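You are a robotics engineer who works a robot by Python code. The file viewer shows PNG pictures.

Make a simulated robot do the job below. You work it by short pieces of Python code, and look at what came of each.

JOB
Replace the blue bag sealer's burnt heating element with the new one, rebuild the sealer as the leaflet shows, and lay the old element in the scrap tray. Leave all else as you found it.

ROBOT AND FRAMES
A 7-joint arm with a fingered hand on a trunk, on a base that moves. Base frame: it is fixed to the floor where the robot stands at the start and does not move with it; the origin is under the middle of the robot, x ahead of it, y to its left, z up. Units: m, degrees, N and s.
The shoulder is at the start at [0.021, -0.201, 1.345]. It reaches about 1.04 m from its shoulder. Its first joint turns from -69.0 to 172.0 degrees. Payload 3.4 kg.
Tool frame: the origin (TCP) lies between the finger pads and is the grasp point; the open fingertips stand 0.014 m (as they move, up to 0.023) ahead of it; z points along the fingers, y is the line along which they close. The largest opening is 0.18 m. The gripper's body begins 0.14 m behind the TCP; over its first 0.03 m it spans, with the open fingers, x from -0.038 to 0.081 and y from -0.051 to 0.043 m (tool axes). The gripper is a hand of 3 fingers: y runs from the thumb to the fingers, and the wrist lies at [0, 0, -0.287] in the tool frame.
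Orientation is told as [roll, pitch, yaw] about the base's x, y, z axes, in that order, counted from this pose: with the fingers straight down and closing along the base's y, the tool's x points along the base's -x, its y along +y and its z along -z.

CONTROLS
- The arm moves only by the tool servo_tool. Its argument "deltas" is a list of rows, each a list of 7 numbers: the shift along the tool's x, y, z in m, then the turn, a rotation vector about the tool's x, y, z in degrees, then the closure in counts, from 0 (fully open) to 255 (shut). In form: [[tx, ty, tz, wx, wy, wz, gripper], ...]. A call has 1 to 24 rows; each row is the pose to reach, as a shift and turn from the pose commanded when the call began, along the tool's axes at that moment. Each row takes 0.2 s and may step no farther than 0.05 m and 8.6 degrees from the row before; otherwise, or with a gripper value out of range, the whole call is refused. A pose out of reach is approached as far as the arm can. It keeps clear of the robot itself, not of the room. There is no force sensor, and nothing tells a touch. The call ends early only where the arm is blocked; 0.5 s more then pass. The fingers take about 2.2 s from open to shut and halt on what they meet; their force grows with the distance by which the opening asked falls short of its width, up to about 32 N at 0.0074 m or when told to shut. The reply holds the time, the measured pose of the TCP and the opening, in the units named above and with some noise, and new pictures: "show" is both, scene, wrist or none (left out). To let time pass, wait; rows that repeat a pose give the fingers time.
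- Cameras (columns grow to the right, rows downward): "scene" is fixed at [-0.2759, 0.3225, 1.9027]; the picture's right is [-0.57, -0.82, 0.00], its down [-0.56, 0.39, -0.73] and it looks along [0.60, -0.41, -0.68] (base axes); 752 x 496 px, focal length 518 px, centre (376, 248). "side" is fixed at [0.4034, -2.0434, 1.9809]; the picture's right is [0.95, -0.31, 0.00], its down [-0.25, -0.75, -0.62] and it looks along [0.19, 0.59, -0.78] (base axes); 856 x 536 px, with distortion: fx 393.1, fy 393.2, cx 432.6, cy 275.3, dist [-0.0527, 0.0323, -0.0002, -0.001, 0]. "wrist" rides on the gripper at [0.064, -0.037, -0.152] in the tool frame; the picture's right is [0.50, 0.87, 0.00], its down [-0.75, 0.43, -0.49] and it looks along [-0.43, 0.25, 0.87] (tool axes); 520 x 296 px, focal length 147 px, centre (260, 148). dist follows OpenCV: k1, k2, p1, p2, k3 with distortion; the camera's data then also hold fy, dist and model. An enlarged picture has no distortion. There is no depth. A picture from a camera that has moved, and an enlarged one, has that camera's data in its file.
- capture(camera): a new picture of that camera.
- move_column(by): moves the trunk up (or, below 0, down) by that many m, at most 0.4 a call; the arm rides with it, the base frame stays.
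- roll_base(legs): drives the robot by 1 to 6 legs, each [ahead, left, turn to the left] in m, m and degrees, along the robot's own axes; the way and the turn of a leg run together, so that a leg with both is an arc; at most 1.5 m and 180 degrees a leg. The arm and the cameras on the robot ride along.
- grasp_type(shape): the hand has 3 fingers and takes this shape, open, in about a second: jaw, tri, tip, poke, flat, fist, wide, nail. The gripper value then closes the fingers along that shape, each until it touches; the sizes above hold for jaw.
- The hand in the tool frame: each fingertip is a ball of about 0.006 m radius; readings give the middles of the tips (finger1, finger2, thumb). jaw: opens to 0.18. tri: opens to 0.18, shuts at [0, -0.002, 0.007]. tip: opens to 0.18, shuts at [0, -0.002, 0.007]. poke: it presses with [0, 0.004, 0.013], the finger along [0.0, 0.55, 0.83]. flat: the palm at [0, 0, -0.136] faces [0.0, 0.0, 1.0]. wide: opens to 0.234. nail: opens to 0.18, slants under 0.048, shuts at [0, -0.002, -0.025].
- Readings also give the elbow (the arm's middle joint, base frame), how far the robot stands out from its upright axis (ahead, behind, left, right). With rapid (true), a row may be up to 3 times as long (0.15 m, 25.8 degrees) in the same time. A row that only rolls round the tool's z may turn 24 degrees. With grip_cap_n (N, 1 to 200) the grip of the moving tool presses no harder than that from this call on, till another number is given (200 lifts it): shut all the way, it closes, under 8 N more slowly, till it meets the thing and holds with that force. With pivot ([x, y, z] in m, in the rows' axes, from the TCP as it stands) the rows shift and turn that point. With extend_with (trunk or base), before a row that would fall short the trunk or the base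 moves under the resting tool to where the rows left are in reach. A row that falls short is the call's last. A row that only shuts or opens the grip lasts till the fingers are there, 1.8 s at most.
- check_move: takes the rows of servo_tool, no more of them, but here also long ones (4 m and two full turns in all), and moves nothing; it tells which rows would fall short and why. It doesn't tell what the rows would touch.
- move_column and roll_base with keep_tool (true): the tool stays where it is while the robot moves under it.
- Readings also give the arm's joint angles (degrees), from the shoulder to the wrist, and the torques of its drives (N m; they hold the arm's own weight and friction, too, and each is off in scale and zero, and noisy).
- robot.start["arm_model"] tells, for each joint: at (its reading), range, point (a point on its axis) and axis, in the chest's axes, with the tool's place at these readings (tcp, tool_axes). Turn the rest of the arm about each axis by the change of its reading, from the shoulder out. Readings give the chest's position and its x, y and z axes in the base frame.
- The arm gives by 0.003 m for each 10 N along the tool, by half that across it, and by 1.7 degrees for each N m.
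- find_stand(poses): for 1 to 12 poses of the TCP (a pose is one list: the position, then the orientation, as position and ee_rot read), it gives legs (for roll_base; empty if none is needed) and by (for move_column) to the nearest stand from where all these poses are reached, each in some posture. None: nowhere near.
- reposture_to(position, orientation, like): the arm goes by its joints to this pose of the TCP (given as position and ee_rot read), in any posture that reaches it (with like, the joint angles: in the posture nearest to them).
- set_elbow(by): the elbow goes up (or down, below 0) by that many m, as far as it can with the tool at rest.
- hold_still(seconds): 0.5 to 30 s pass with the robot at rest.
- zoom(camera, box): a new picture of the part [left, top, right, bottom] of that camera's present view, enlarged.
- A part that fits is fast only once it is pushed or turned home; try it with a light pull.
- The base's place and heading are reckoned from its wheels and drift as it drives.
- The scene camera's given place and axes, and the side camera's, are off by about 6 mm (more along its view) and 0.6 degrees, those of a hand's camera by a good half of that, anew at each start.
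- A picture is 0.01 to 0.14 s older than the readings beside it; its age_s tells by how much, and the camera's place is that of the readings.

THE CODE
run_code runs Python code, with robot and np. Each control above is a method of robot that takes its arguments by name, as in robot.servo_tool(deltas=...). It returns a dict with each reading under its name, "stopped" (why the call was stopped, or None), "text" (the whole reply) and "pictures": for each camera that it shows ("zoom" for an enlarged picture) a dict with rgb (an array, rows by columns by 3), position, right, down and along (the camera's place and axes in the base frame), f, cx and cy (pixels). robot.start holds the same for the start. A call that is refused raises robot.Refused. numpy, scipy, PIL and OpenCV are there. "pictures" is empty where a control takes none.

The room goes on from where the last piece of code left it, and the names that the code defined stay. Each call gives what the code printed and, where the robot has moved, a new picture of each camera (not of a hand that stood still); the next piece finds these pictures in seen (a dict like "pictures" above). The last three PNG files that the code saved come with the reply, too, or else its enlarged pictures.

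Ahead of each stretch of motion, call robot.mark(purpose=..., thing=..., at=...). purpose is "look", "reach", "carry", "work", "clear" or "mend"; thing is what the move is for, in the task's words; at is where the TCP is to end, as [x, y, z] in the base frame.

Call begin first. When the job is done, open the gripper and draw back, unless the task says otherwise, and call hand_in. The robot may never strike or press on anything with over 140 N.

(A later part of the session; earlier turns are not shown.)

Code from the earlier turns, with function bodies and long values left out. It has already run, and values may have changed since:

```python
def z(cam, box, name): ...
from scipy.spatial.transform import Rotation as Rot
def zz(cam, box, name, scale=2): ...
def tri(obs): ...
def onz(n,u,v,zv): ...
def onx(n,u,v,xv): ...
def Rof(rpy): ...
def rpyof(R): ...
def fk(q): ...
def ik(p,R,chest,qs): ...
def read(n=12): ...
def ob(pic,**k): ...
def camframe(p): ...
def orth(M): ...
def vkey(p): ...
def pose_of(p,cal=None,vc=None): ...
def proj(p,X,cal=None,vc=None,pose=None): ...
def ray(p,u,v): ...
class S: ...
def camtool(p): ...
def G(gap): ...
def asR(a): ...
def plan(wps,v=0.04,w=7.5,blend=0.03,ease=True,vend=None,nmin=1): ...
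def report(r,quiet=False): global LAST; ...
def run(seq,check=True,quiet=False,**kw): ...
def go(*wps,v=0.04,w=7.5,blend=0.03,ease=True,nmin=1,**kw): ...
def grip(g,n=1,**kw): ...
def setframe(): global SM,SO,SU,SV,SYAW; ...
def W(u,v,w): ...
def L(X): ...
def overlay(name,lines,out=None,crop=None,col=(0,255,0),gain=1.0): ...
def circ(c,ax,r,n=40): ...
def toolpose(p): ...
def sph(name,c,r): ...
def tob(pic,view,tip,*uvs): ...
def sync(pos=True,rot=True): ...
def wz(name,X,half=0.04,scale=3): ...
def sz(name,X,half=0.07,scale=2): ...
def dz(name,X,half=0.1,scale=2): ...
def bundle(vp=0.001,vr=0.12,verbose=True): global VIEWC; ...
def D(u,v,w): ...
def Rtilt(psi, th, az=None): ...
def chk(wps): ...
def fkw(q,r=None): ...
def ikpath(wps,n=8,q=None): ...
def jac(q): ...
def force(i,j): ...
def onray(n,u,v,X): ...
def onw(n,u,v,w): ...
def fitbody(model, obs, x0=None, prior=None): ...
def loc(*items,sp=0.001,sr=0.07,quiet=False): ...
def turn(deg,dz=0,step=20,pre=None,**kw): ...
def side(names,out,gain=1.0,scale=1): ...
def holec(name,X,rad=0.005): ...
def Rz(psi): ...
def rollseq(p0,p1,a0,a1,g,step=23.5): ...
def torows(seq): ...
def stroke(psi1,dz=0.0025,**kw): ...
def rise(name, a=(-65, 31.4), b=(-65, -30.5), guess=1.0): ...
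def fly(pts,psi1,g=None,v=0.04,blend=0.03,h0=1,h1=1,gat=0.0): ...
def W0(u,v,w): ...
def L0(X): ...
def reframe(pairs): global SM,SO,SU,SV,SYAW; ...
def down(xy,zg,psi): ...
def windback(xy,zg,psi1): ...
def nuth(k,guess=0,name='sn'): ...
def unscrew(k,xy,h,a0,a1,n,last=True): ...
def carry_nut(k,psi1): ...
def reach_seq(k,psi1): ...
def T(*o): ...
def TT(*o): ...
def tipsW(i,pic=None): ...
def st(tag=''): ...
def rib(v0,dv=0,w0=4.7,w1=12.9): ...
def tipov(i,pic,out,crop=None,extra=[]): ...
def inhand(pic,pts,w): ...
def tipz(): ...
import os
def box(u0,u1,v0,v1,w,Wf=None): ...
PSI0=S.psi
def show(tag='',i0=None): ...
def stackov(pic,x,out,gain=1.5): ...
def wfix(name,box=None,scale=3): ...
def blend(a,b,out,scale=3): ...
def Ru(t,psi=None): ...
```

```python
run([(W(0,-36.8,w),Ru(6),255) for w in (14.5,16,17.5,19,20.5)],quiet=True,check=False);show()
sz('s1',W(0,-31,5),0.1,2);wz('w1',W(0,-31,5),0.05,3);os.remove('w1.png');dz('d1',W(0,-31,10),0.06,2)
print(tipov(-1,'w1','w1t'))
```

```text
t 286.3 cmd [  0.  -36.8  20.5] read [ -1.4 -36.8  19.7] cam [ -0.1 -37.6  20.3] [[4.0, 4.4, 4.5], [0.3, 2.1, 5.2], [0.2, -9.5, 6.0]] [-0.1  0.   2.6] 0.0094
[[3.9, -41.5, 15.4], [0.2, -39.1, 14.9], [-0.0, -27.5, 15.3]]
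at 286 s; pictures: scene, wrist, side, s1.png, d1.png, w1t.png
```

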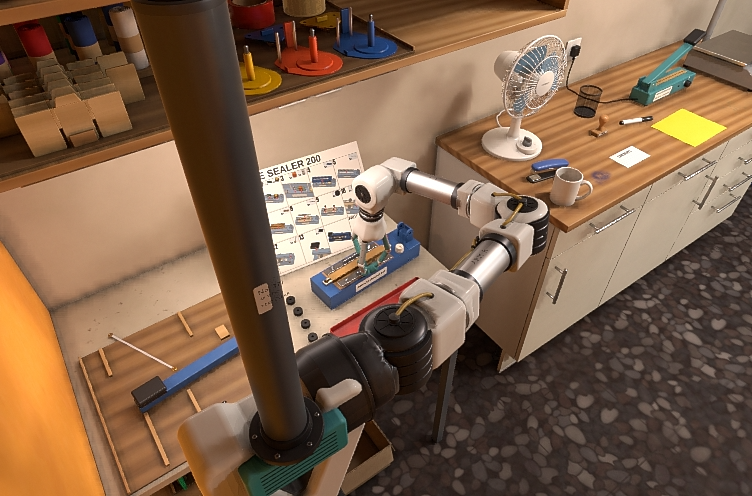

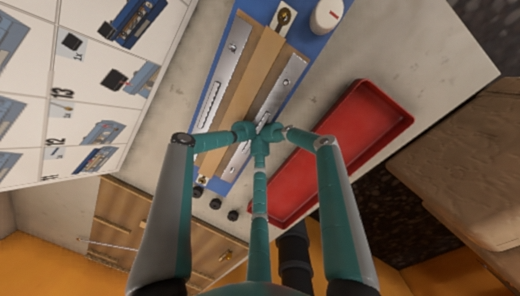

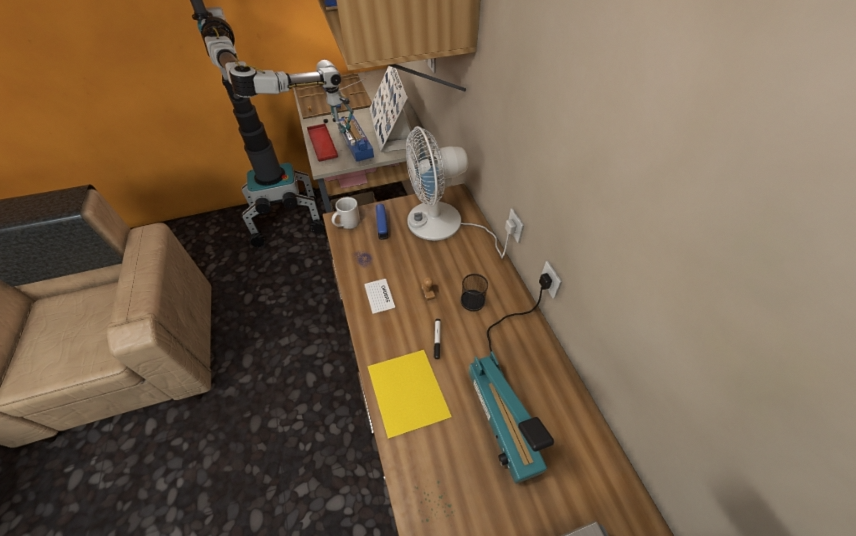

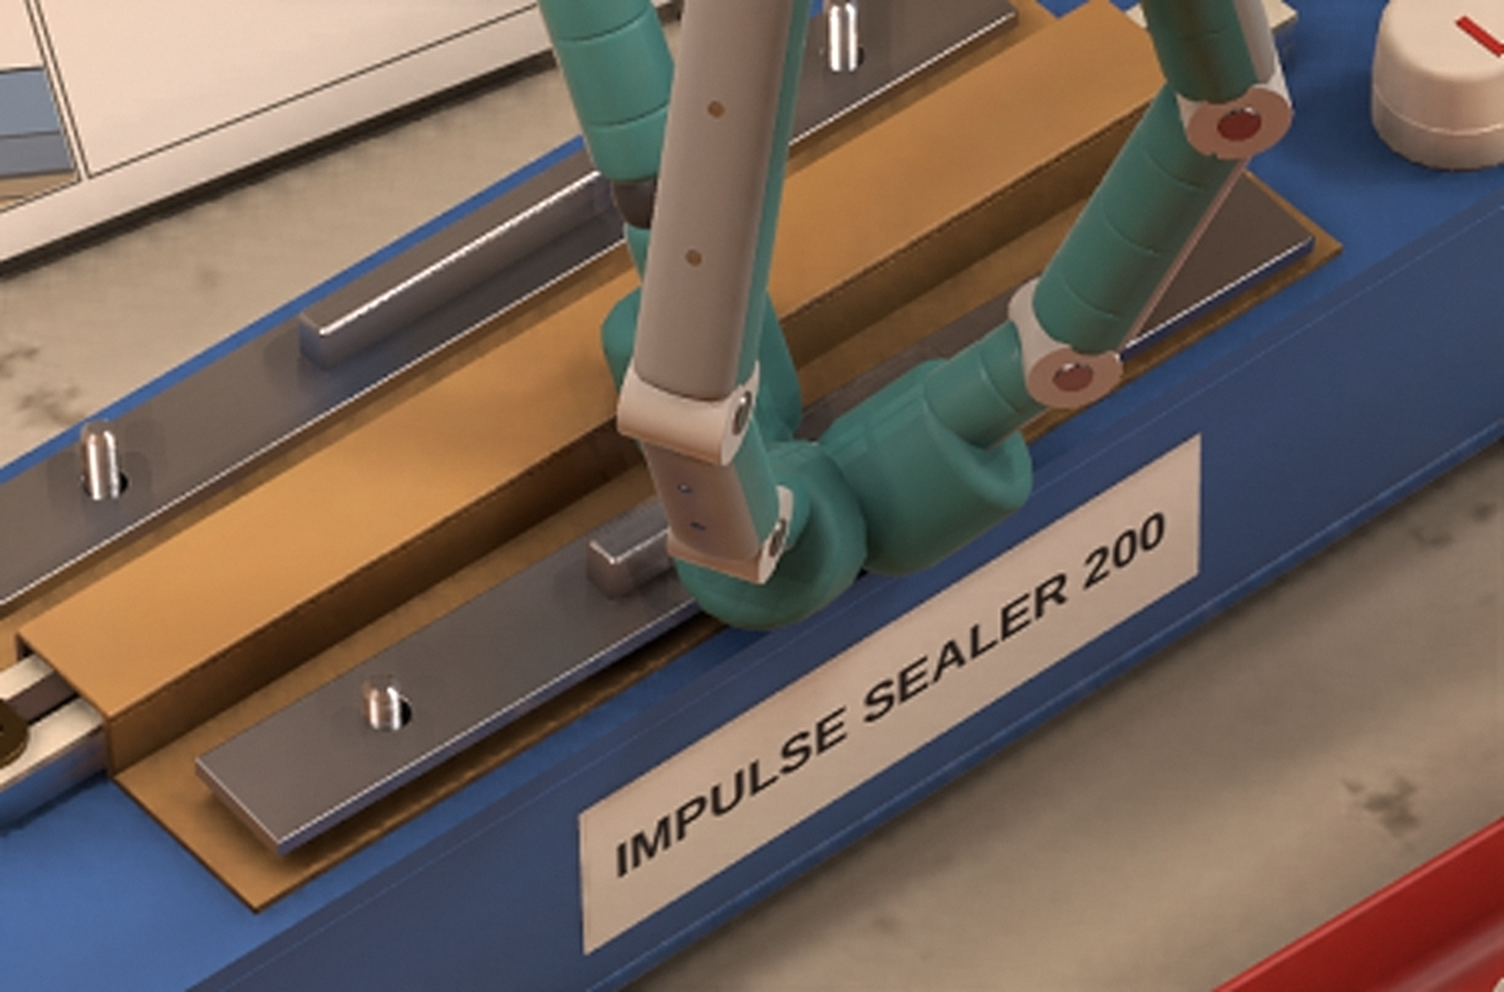

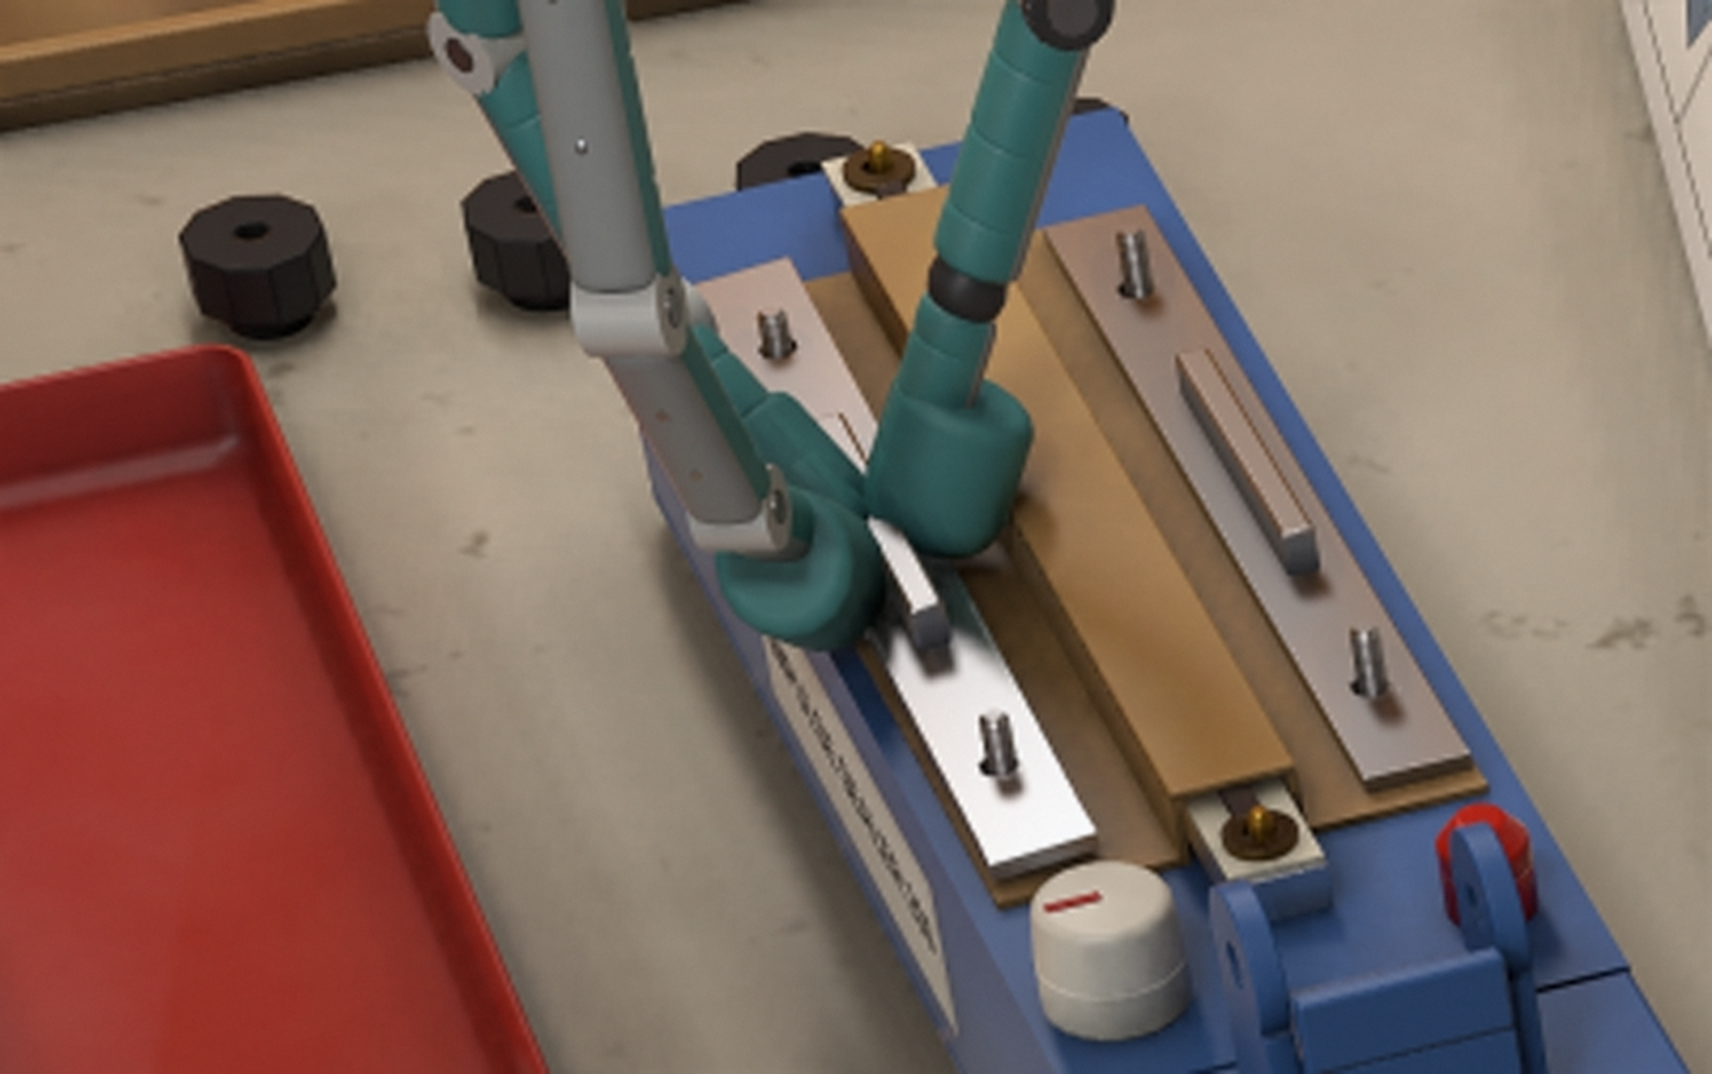

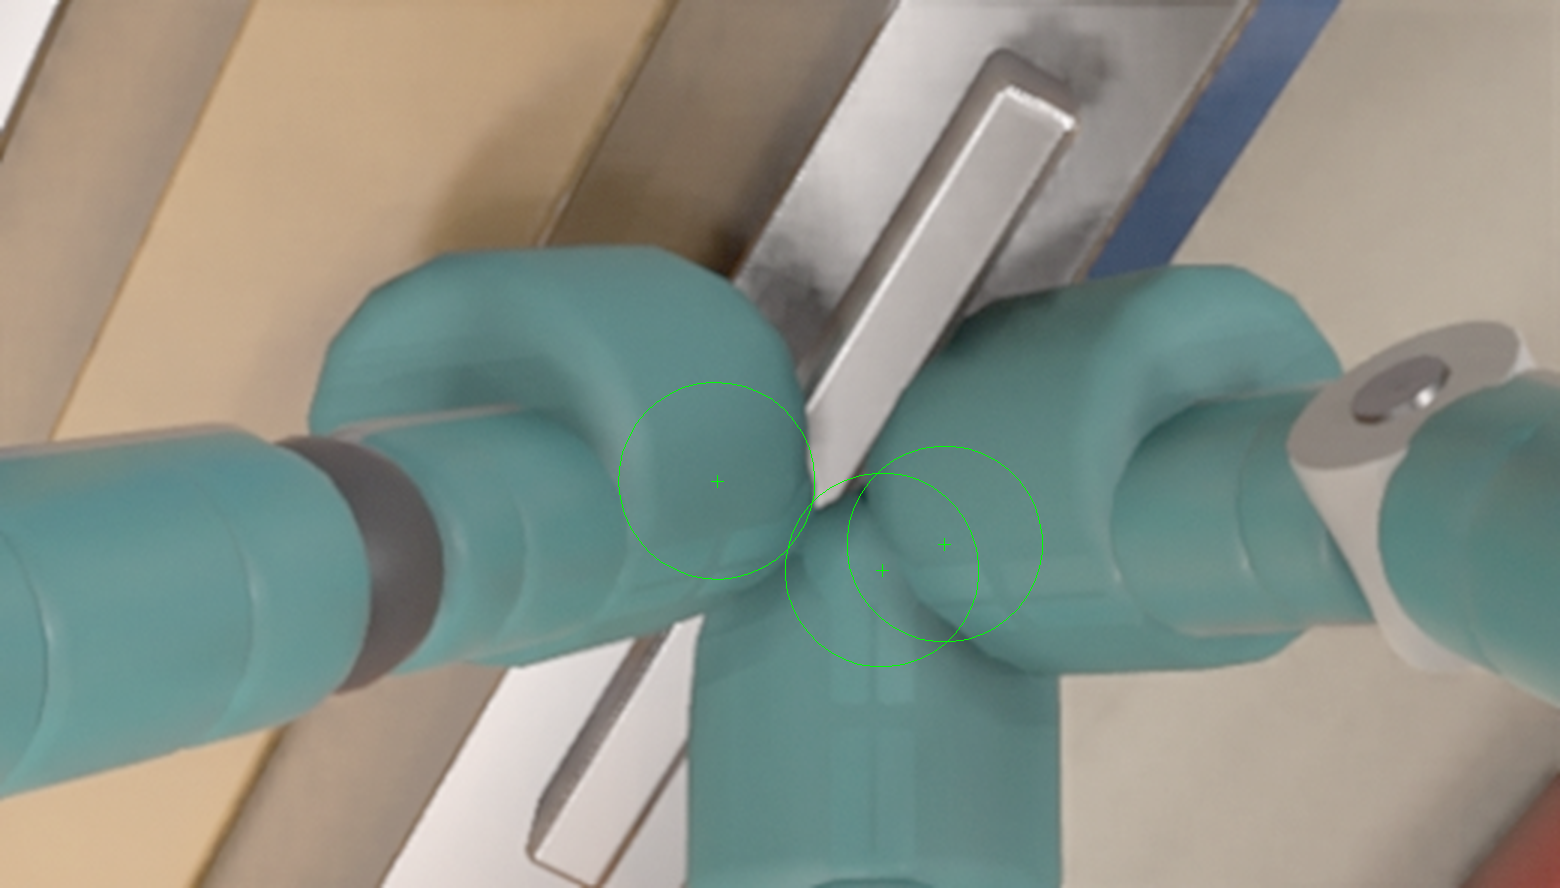

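```python
BAR={'iL':(-90,9,4.7),'oL':(-90,-9,4.7),'oR':(90,-9,4.7),'iR':(90,9,4.7),'rL':(-30,3,12.9),'rLo':(-30,-3,12.9),'rR':(30,3,12.9),'rRo':(30,-3,12.9),'hL':(-65,0,4.7),'hR':(65,0,4.7)}
x=fitbody(BAR,[('s1','iL',196,765),('s1','oL',278,841),('s1','oR',1311,240),('s1','iR',1249,176),('d1','iL',789,259),('d1','oR',990,866),('d1','iR',1097,836),('d1','rR',940,603),('d1','rRo',914,611)],prior=([0,-31,2,0,0,0],[1,1,5,10,5,0.6]))
def inbody(x,pts): 
    R=Rot.from_rotvec(np.radians(x[3:])).as_matrix();return [(R.T@(np.array(t)-x[:3])).round(1).tolist() for t in pts]
print(inbody(x,[L(t) for t in tipsW(-1)]))
run([(W(0,-36.8,w),Ru(6),255) for w in (22,23.5,25)],quiet=True,check=False);show()
sz('s1',W(0,-31,5),0.1,2);wz('w1',W(0,-31,5),0.05,3);os.remove('w1.png');dz('d1',W(0,-31,10),0.06,2)
print(tipov(-1,'w1','w1t'))
```

```text
fit [  0.35 -31.53   3.07  -0.29   1.3   -0.2 ] sd [0.17 0.19 0.15 1.1  0.13 0.1 ] res [ -1.  -0.  -0.   1.   5.   0. -18.  -5.  -1.  -1.  -2.  -0.  -0.   5.   7.   0.  -3.   0.]
[[3.3, -10.0, 12.3], [-0.4, -7.7, 11.8], [-0.7, 4.0, 12.3]]
 t 287.3 cmd [  0.  -36.8  25. ] read [ -1.1 -36.9  25.4] cam [  0.5 -36.9  23.7] [[4.0, 4.4, 4.5], [0.3, 2.1, 5.2], [0.2, -9.5, 6.0]] [-0.1  0.2  2.6] 0.0094
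[[4.5, -40.8, 18.7], [0.8, -38.5, 18.3], [0.6, -26.9, 18.7]]
at 287 s; pictures: scene, wrist, side, s1.png, d1.png, w1t.png
```

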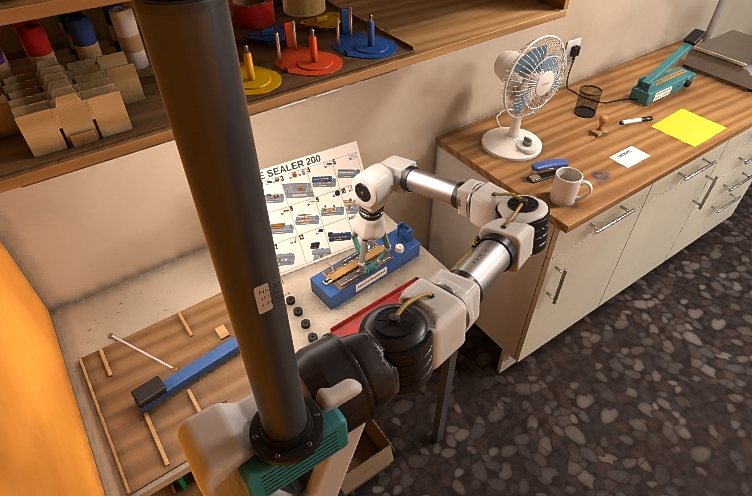

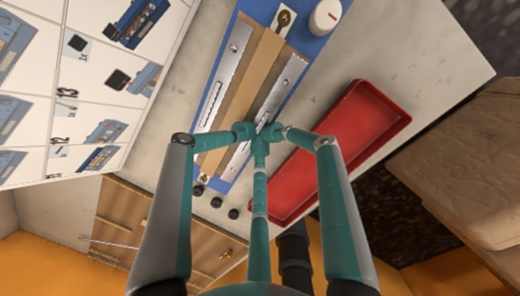

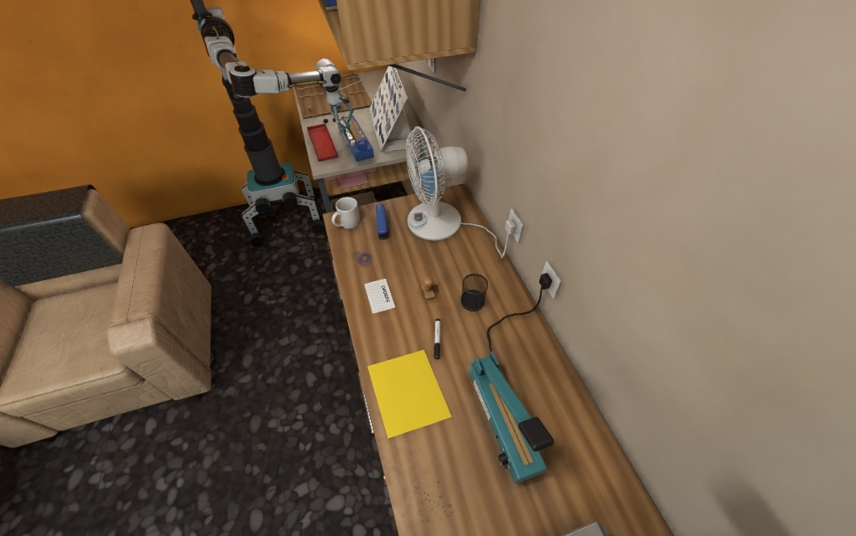

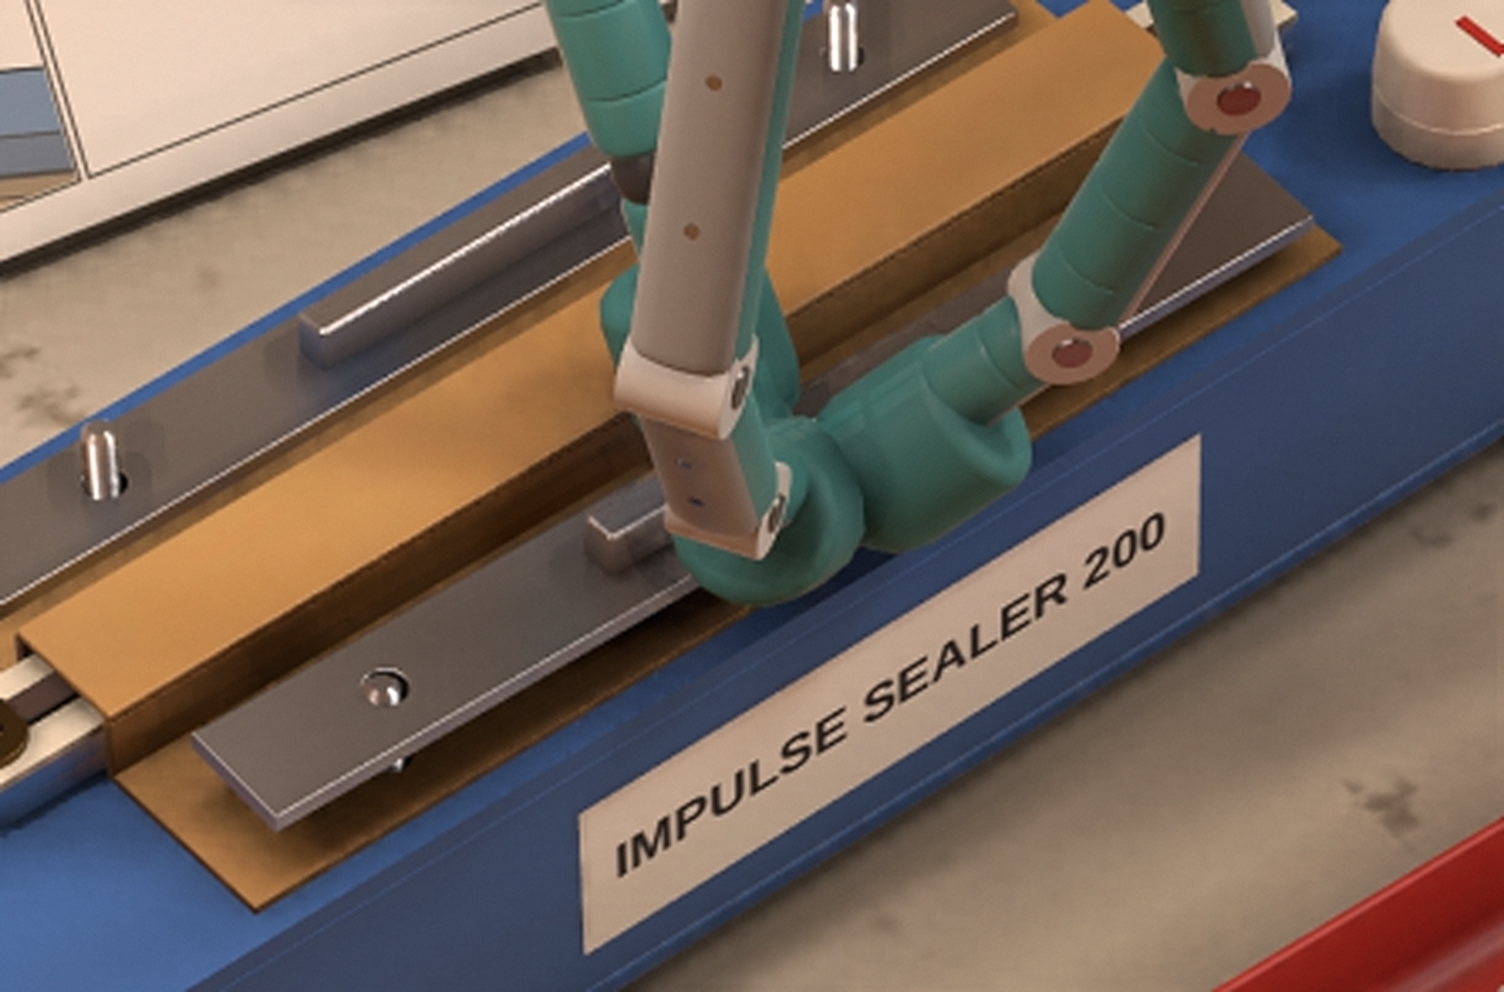

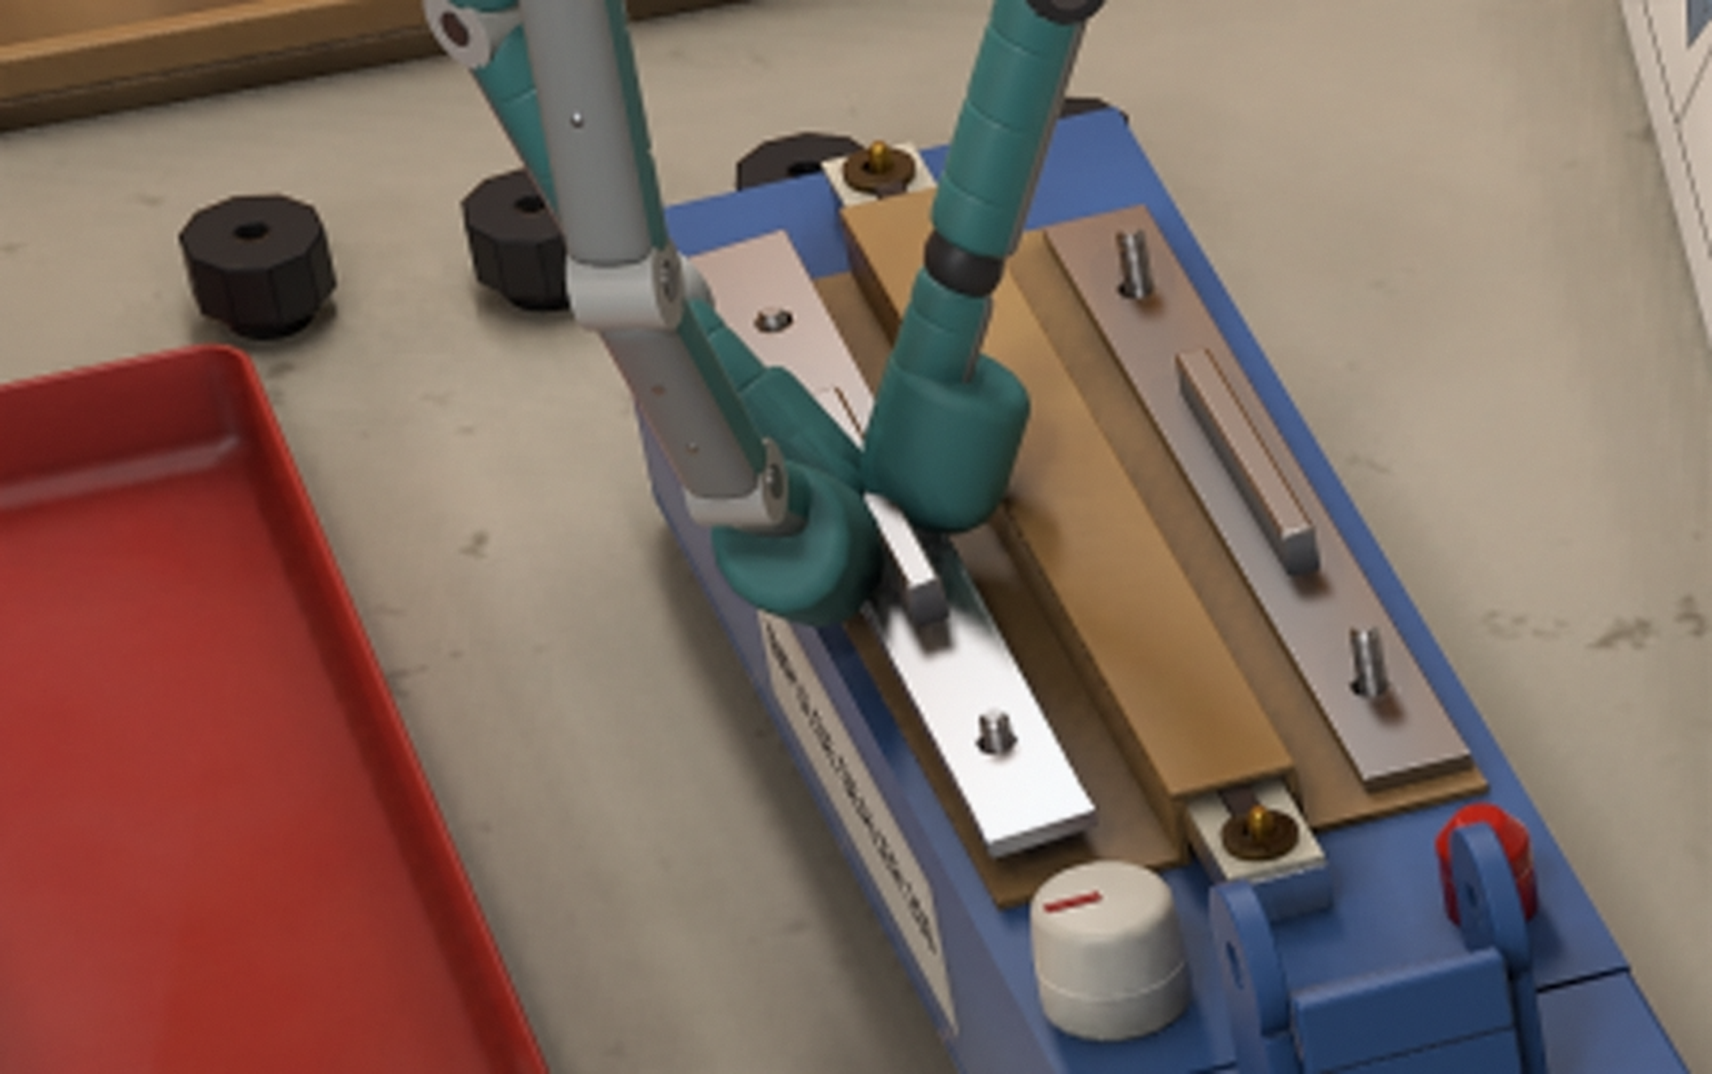

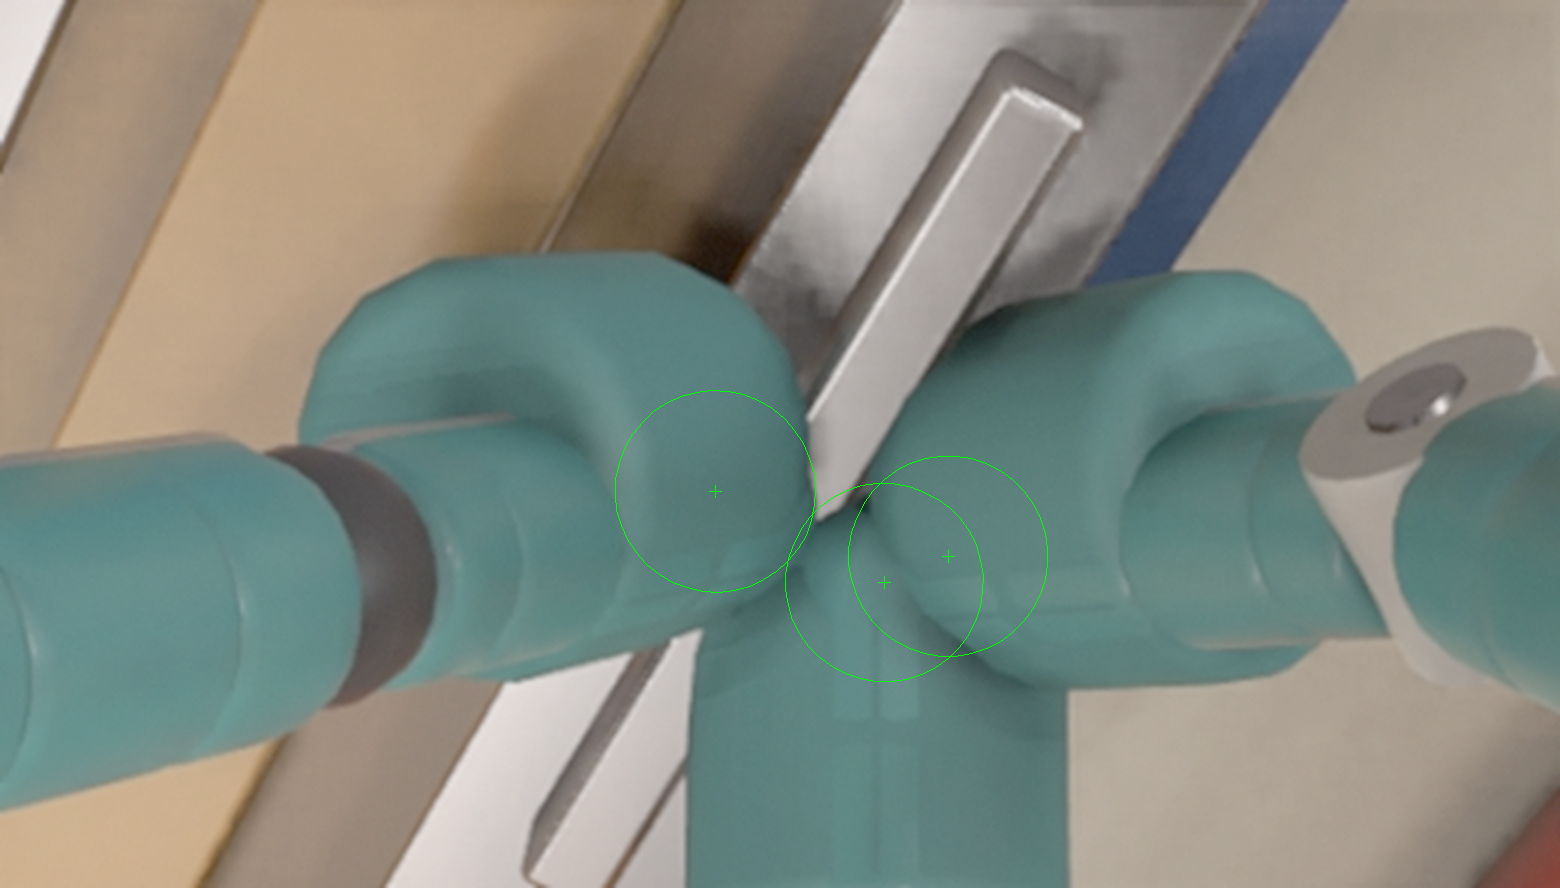

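```python
RU6=Ru(6)
def Rb(psi,t=6,pitch=0):
    return Rot.from_rotvec([0,0,np.radians(psi-PSI0)]).as_matrix()@Rot.from_rotvec(np.radians(pitch)*SV).as_matrix()@Ru(t)
tgt=np.array([0.4465,0.192,0.8512])
robot.mark(purpose='carry',thing='front clamp bar',at=[float(x) for x in tgt])
p=S.p.copy();R1=Rb(91.6,6,-1.3)
seq=plan([(p+[0,0,0.012],None,None),(p+[0,0,0.03],None,None),(np.r_[tgt[:2],0.925],R1,None),(np.r_[tgt[:2],0.866],None,None),(tgt,None,None)],[0.008,0.016,0.04,0.025,0.008],7.5,0.03,True)
print(len(seq));run(seq);S.psi=91.6
wz('w1',tgt,0.14,3);dz('d1',tgt,0.1,2)
```

```text
19
t 292.1 stop None | cmd [0.4465 0.192  0.8512] [-6.   1.3 91.6] | read-cmd [-1.2  2.2 -0.3] cam-cmd [-2.3 -0.4 -0.2] [0.2  0.33 0.36]
  gap 0.0094 tips [[4.0, 4.4, 4.5], [0.3, 2.1, 5.2], [0.2, -9.5, 6.0]] q [81.7, 35.2, -98.0, 116.5, -109.4, 82.0, 81.7] tq [17.69, 1.84, 7.92, 2.15, 0.65, 0.08, -0.1]
at 292 s; pictures: scene, wrist, side, w1.png, d1.png
```

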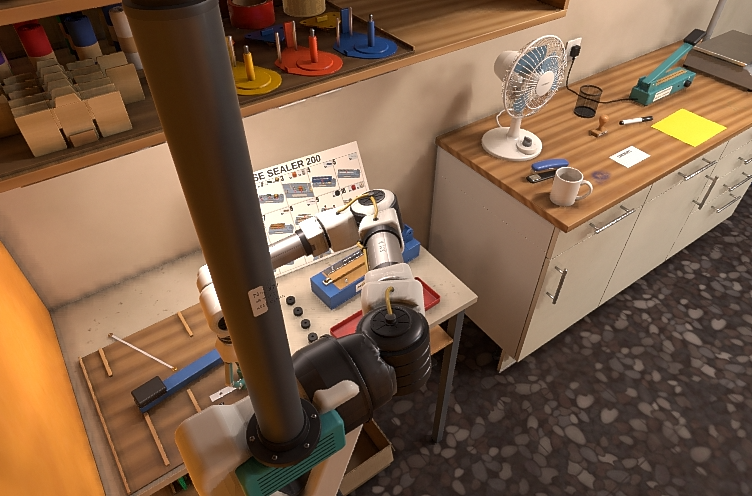

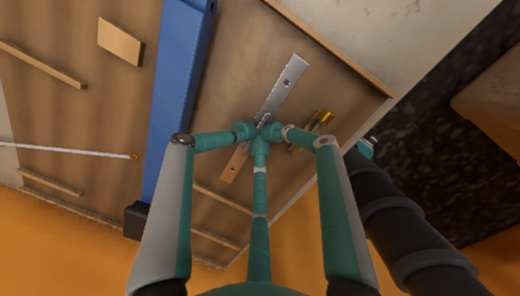

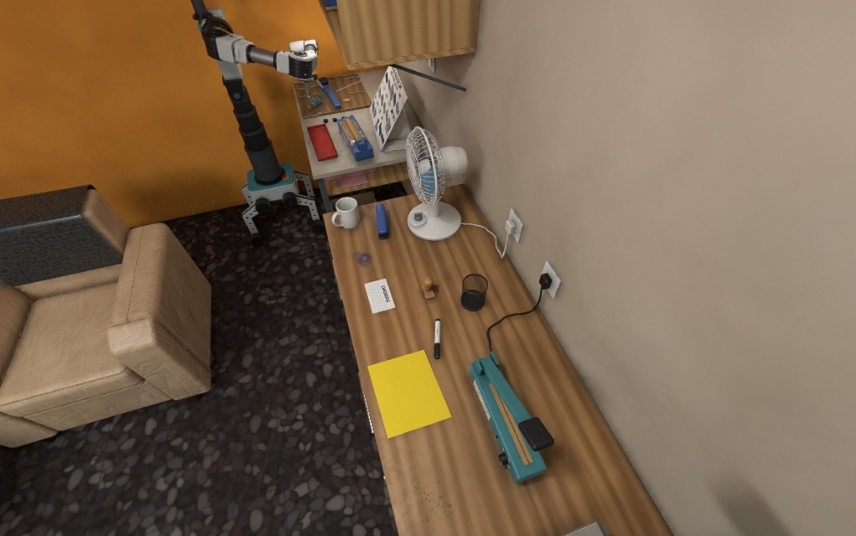

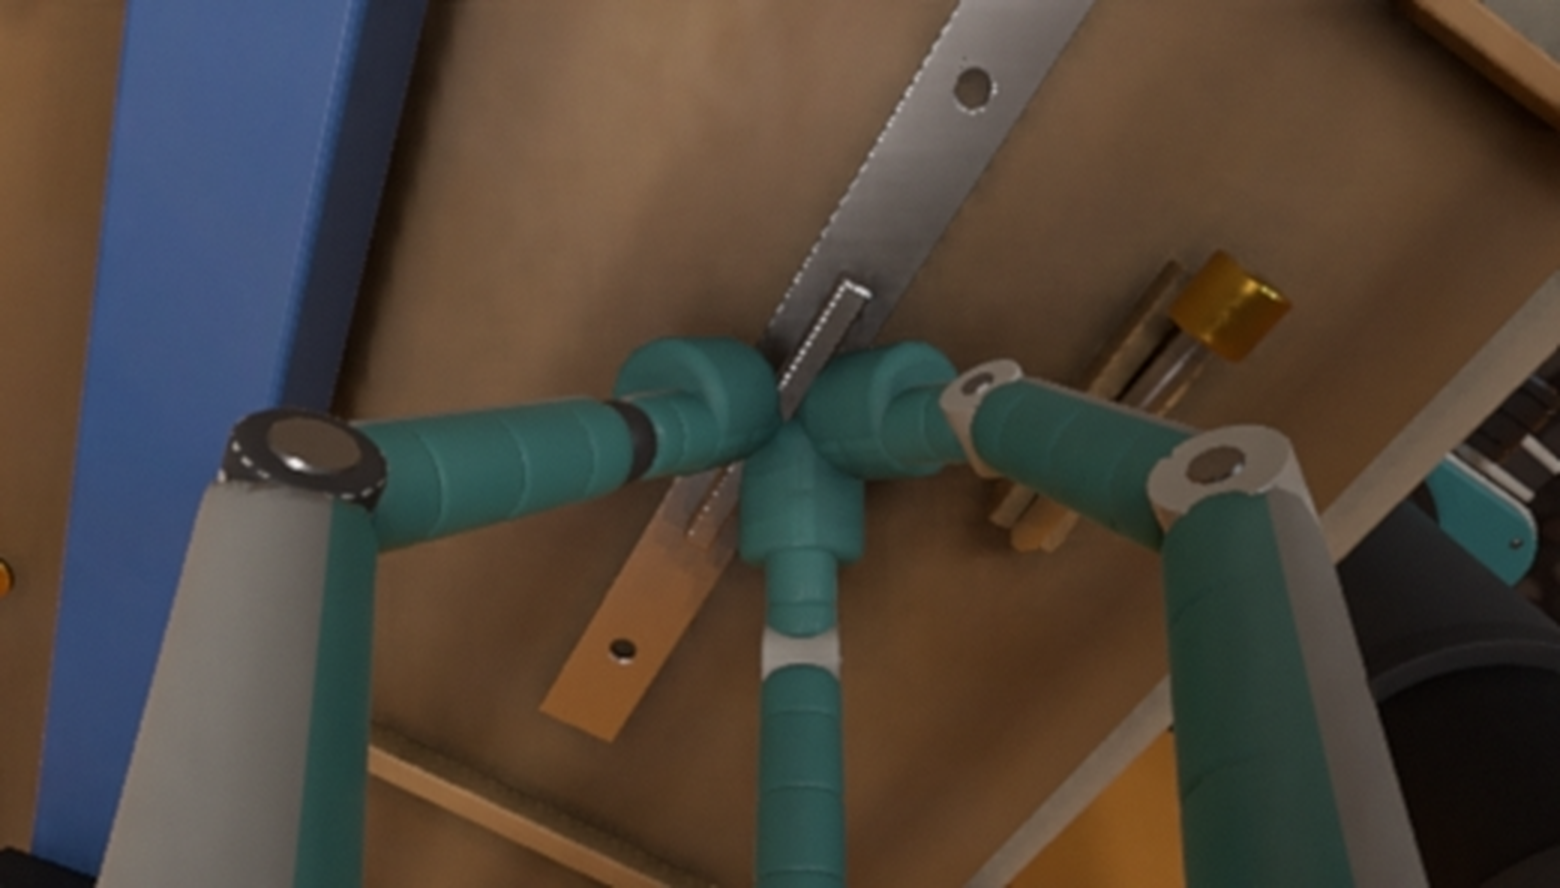

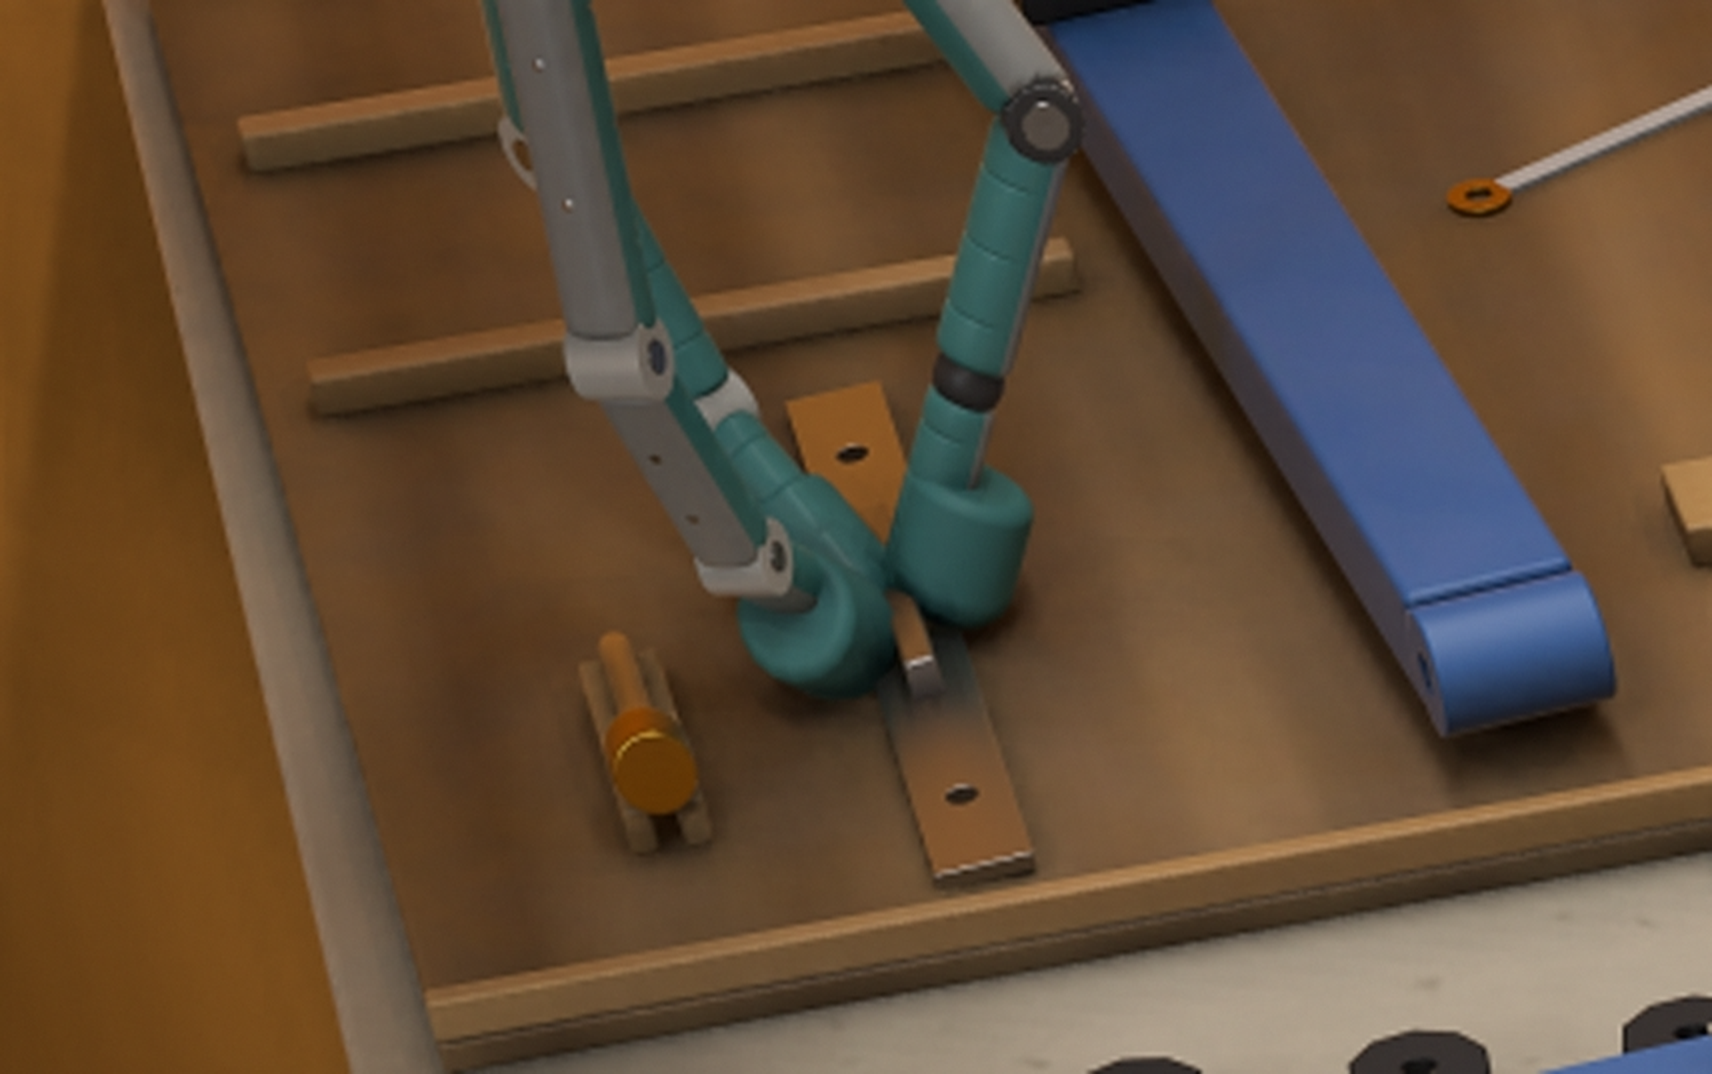

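```python
def flyR(pts,psi0,psi1,Rf,g=None,v=0.04,blend=0.03,h0=1,h1=1,gat=0.0,step=8.3):
    """flight through pts; Rf(psi,s) gives the orientation, s from 0 to 1"""
    need=int(np.ceil(abs(psi1-psi0)/step))+h0+h1
    seq=plan([(p,None,None) for p in pts],v,7.5,blend,True,nmin=need);n=len(seq);out=[]
    for i,(p,R,_) in enumerate(seq):
        s=np.clip((i+1-h0)/max(n-h0-h1,1),0,1)
        out.append((p,Rf(psi0+(psi1-psi0)*s,s),S.g if (g is None or (i+1)/n<=gat) else g))
    return out
for ps in (275.6,272,268):
    wp=[(np.array([0.47,0.1,0.93]),Rb(150)),(np.array([0.55,-0.1,0.94]),Rb(215)),(W(0,39,45),Rb(ps)),(W(0,36,13),Rb(ps))]
    print(ps);chk(wp);ikpath(wp)
```

```text
275.6
would fall short: row 3, 4 (row 3: joint 7 at its end (1 is at the shoulder); short by 0.011 m and 6.0 degrees; another posture of the arm reaches the last pose; with extend_with the robot looks for a place from which the rows are in reach)
fingertips at the last pose, as now bent (base frame): [[0.619, -0.199, 0.893], [0.617, -0.203, 0.893], [0.605, -0.205, 0.893]]
[0.47 0.1  0.93] [ 90.  57. -97. 118. -94.  77.   2.] 0.0 elbow [ 0.32 -0.25  1.26]
[ 0.55 -0.1   0.94] [  91.   68.  -96.   90.  -84.   84. -103.] 0.0 elbow [ 0.25 -0.29  1.26]
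[ 0.618 -0.205  0.931] [  91.   62.  -97.   72.  -90.   88. -172.] 28.5 elbow [ 0.29 -0.27  1.26]
[ 0.615 -0.205  0.899] [  89.   61.  -99.   72.  -90.   84. -172.] 28.1 elbow [ 0.29 -0.27  1.25]
272
would fall short: row 3, 4 (row 3: joint 7 at its end (1 is at the shoulder); short by 0.007 m and 3.0 degrees; another posture of the arm reaches the last pose; with extend_with the robot looks for a place from which the rows are in reach)
fingertips at the last pose, as now bent (base frame): [[0.62, -0.199, 0.893], [0.617, -0.203, 0.893], [0.605, -0.204, 0.893]]
[0.47 0.1  0.93] [ 90.  57. -97. 118. -94.  77.   2.] 0.0 elbow [ 0.32 -0.25  1.26]
[ 0.55 -0.1   0.94] [  91.   68.  -96.   90.  -84.   84. -103.] 0.0 elbow [ 0.25 -0.29  1.26]
[ 0.618 -0.205  0.931] [  89.   61.  -94.   69.  -90.   89. -172.] 17.7 elbow [ 0.29 -0.27  1.26]
[ 0.615 -0.205  0.899] [  86.   61.  -95.   69.  -90.   86. -172.] 17.6 elbow [ 0.29 -0.27  1.25]
268
would fall short: row 4 (row 4: joint 7 at its end (1 is at the shoulder); short by 0.011 m and 1.0 degrees; another posture of the arm reaches the last pose; with extend_with the robot looks for a place from which the rows are in reach)
fingertips at the last pose, as now bent (base frame): [[0.62, -0.2, 0.893], [0.617, -0.204, 0.893], [0.605, -0.203, 0.893]]
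[0.47 0.1  0.93] [ 90.  57. -97. 118. -94.  77.   2.] 0.0 elbow [ 0.32 -0.25  1.26]
[ 0.55 -0.1   0.94] [  91.   68.  -96.   90.  -84.   84. -103.] 0.0 elbow [ 0.25 -0.29  1.26]
[ 0.618 -0.205  0.931] [  86.   61.  -90.   66.  -90.   91. -172.] 5.7 elbow [ 0.3  -0.27  1.25]
[ 0.615 -0.205  0.899] [  84.   60.  -91.   66.  -90.   87. -172.] 6.0 elbow [ 0.29 -0.27  1.24]
at 292 s; pictures: scene, wrist, side
```

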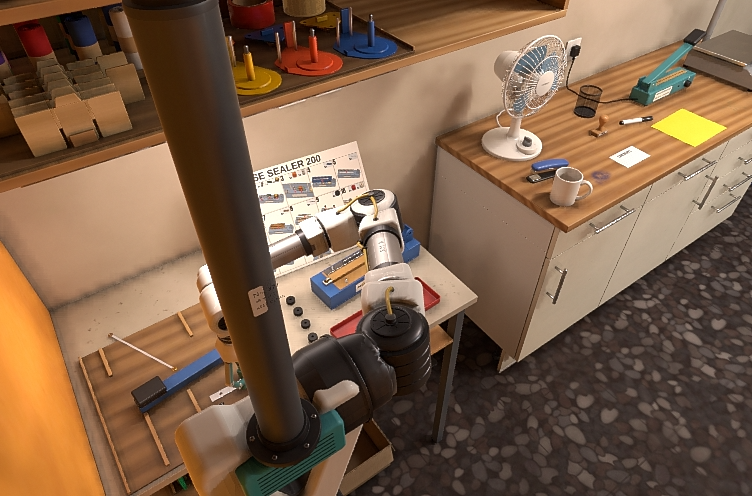

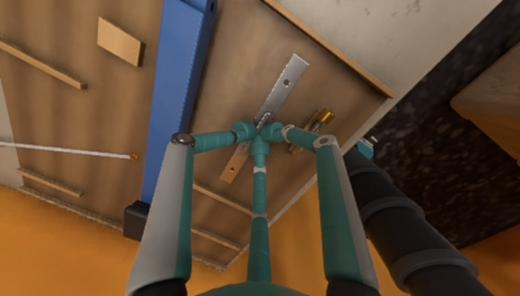

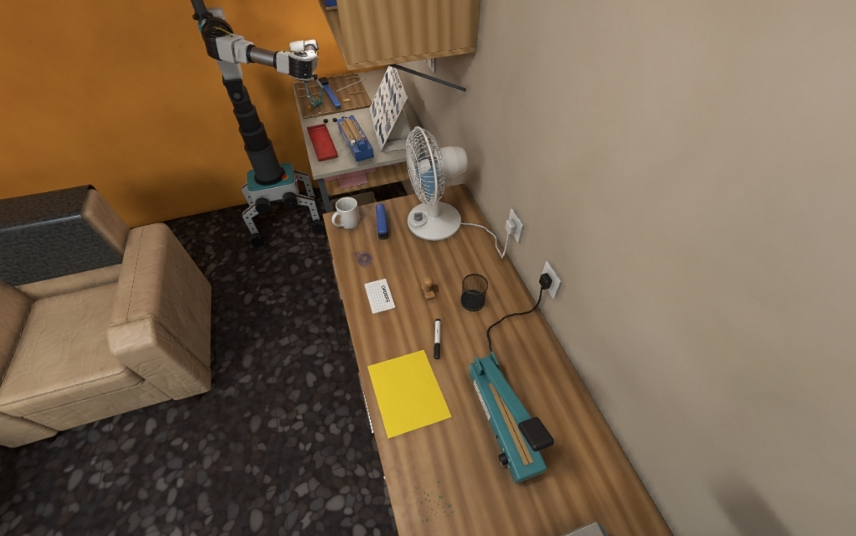

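```python
for ps in (-84.4,-82,-79):
    wp=[(np.array([0.47,0.1,0.93]),Rb(40)),(np.array([0.55,-0.1,0.94]),Rb(-25)),(W(0,39,45),Rb(ps)),(W(0,36,13),Rb(ps))]
    print(ps);chk(wp)
ikpath(wp)
```

```text
-84.4
every row is in reach
fingertips at the last pose, as now bent (base frame): [[0.619, -0.199, 0.893], [0.617, -0.203, 0.893], [0.605, -0.205, 0.893]]
-82
every row is in reach
fingertips at the last pose, as now bent (base frame): [[0.619, -0.199, 0.893], [0.617, -0.203, 0.893], [0.605, -0.205, 0.893]]
-79
every row is in reach
fingertips at the last pose, as now bent (base frame): [[0.619, -0.199, 0.893], [0.617, -0.203, 0.893], [0.605, -0.206, 0.893]]
[0.47 0.1  0.93] [  86.   49.  -91.  118. -100.   90.  119.] 0.0 elbow [ 0.35 -0.22  1.24]
[ 0.55 -0.1   0.94] [ 86.  64. -88.  95. -96.  92. 145.] 0.0 elbow [ 0.27 -0.28  1.25]
[ 0.618 -0.205  0.931] [  64.   56.  -50.   66. -111.  104.  172.] 0.0 elbow [ 0.3  -0.26  1.18]
[ 0.615 -0.205  0.899] [  61.   56.  -50.   66. -111.  101.  172.] 0.0 elbow [ 0.29 -0.25  1.17]
at 292 s; pictures: scene, wrist, side
```

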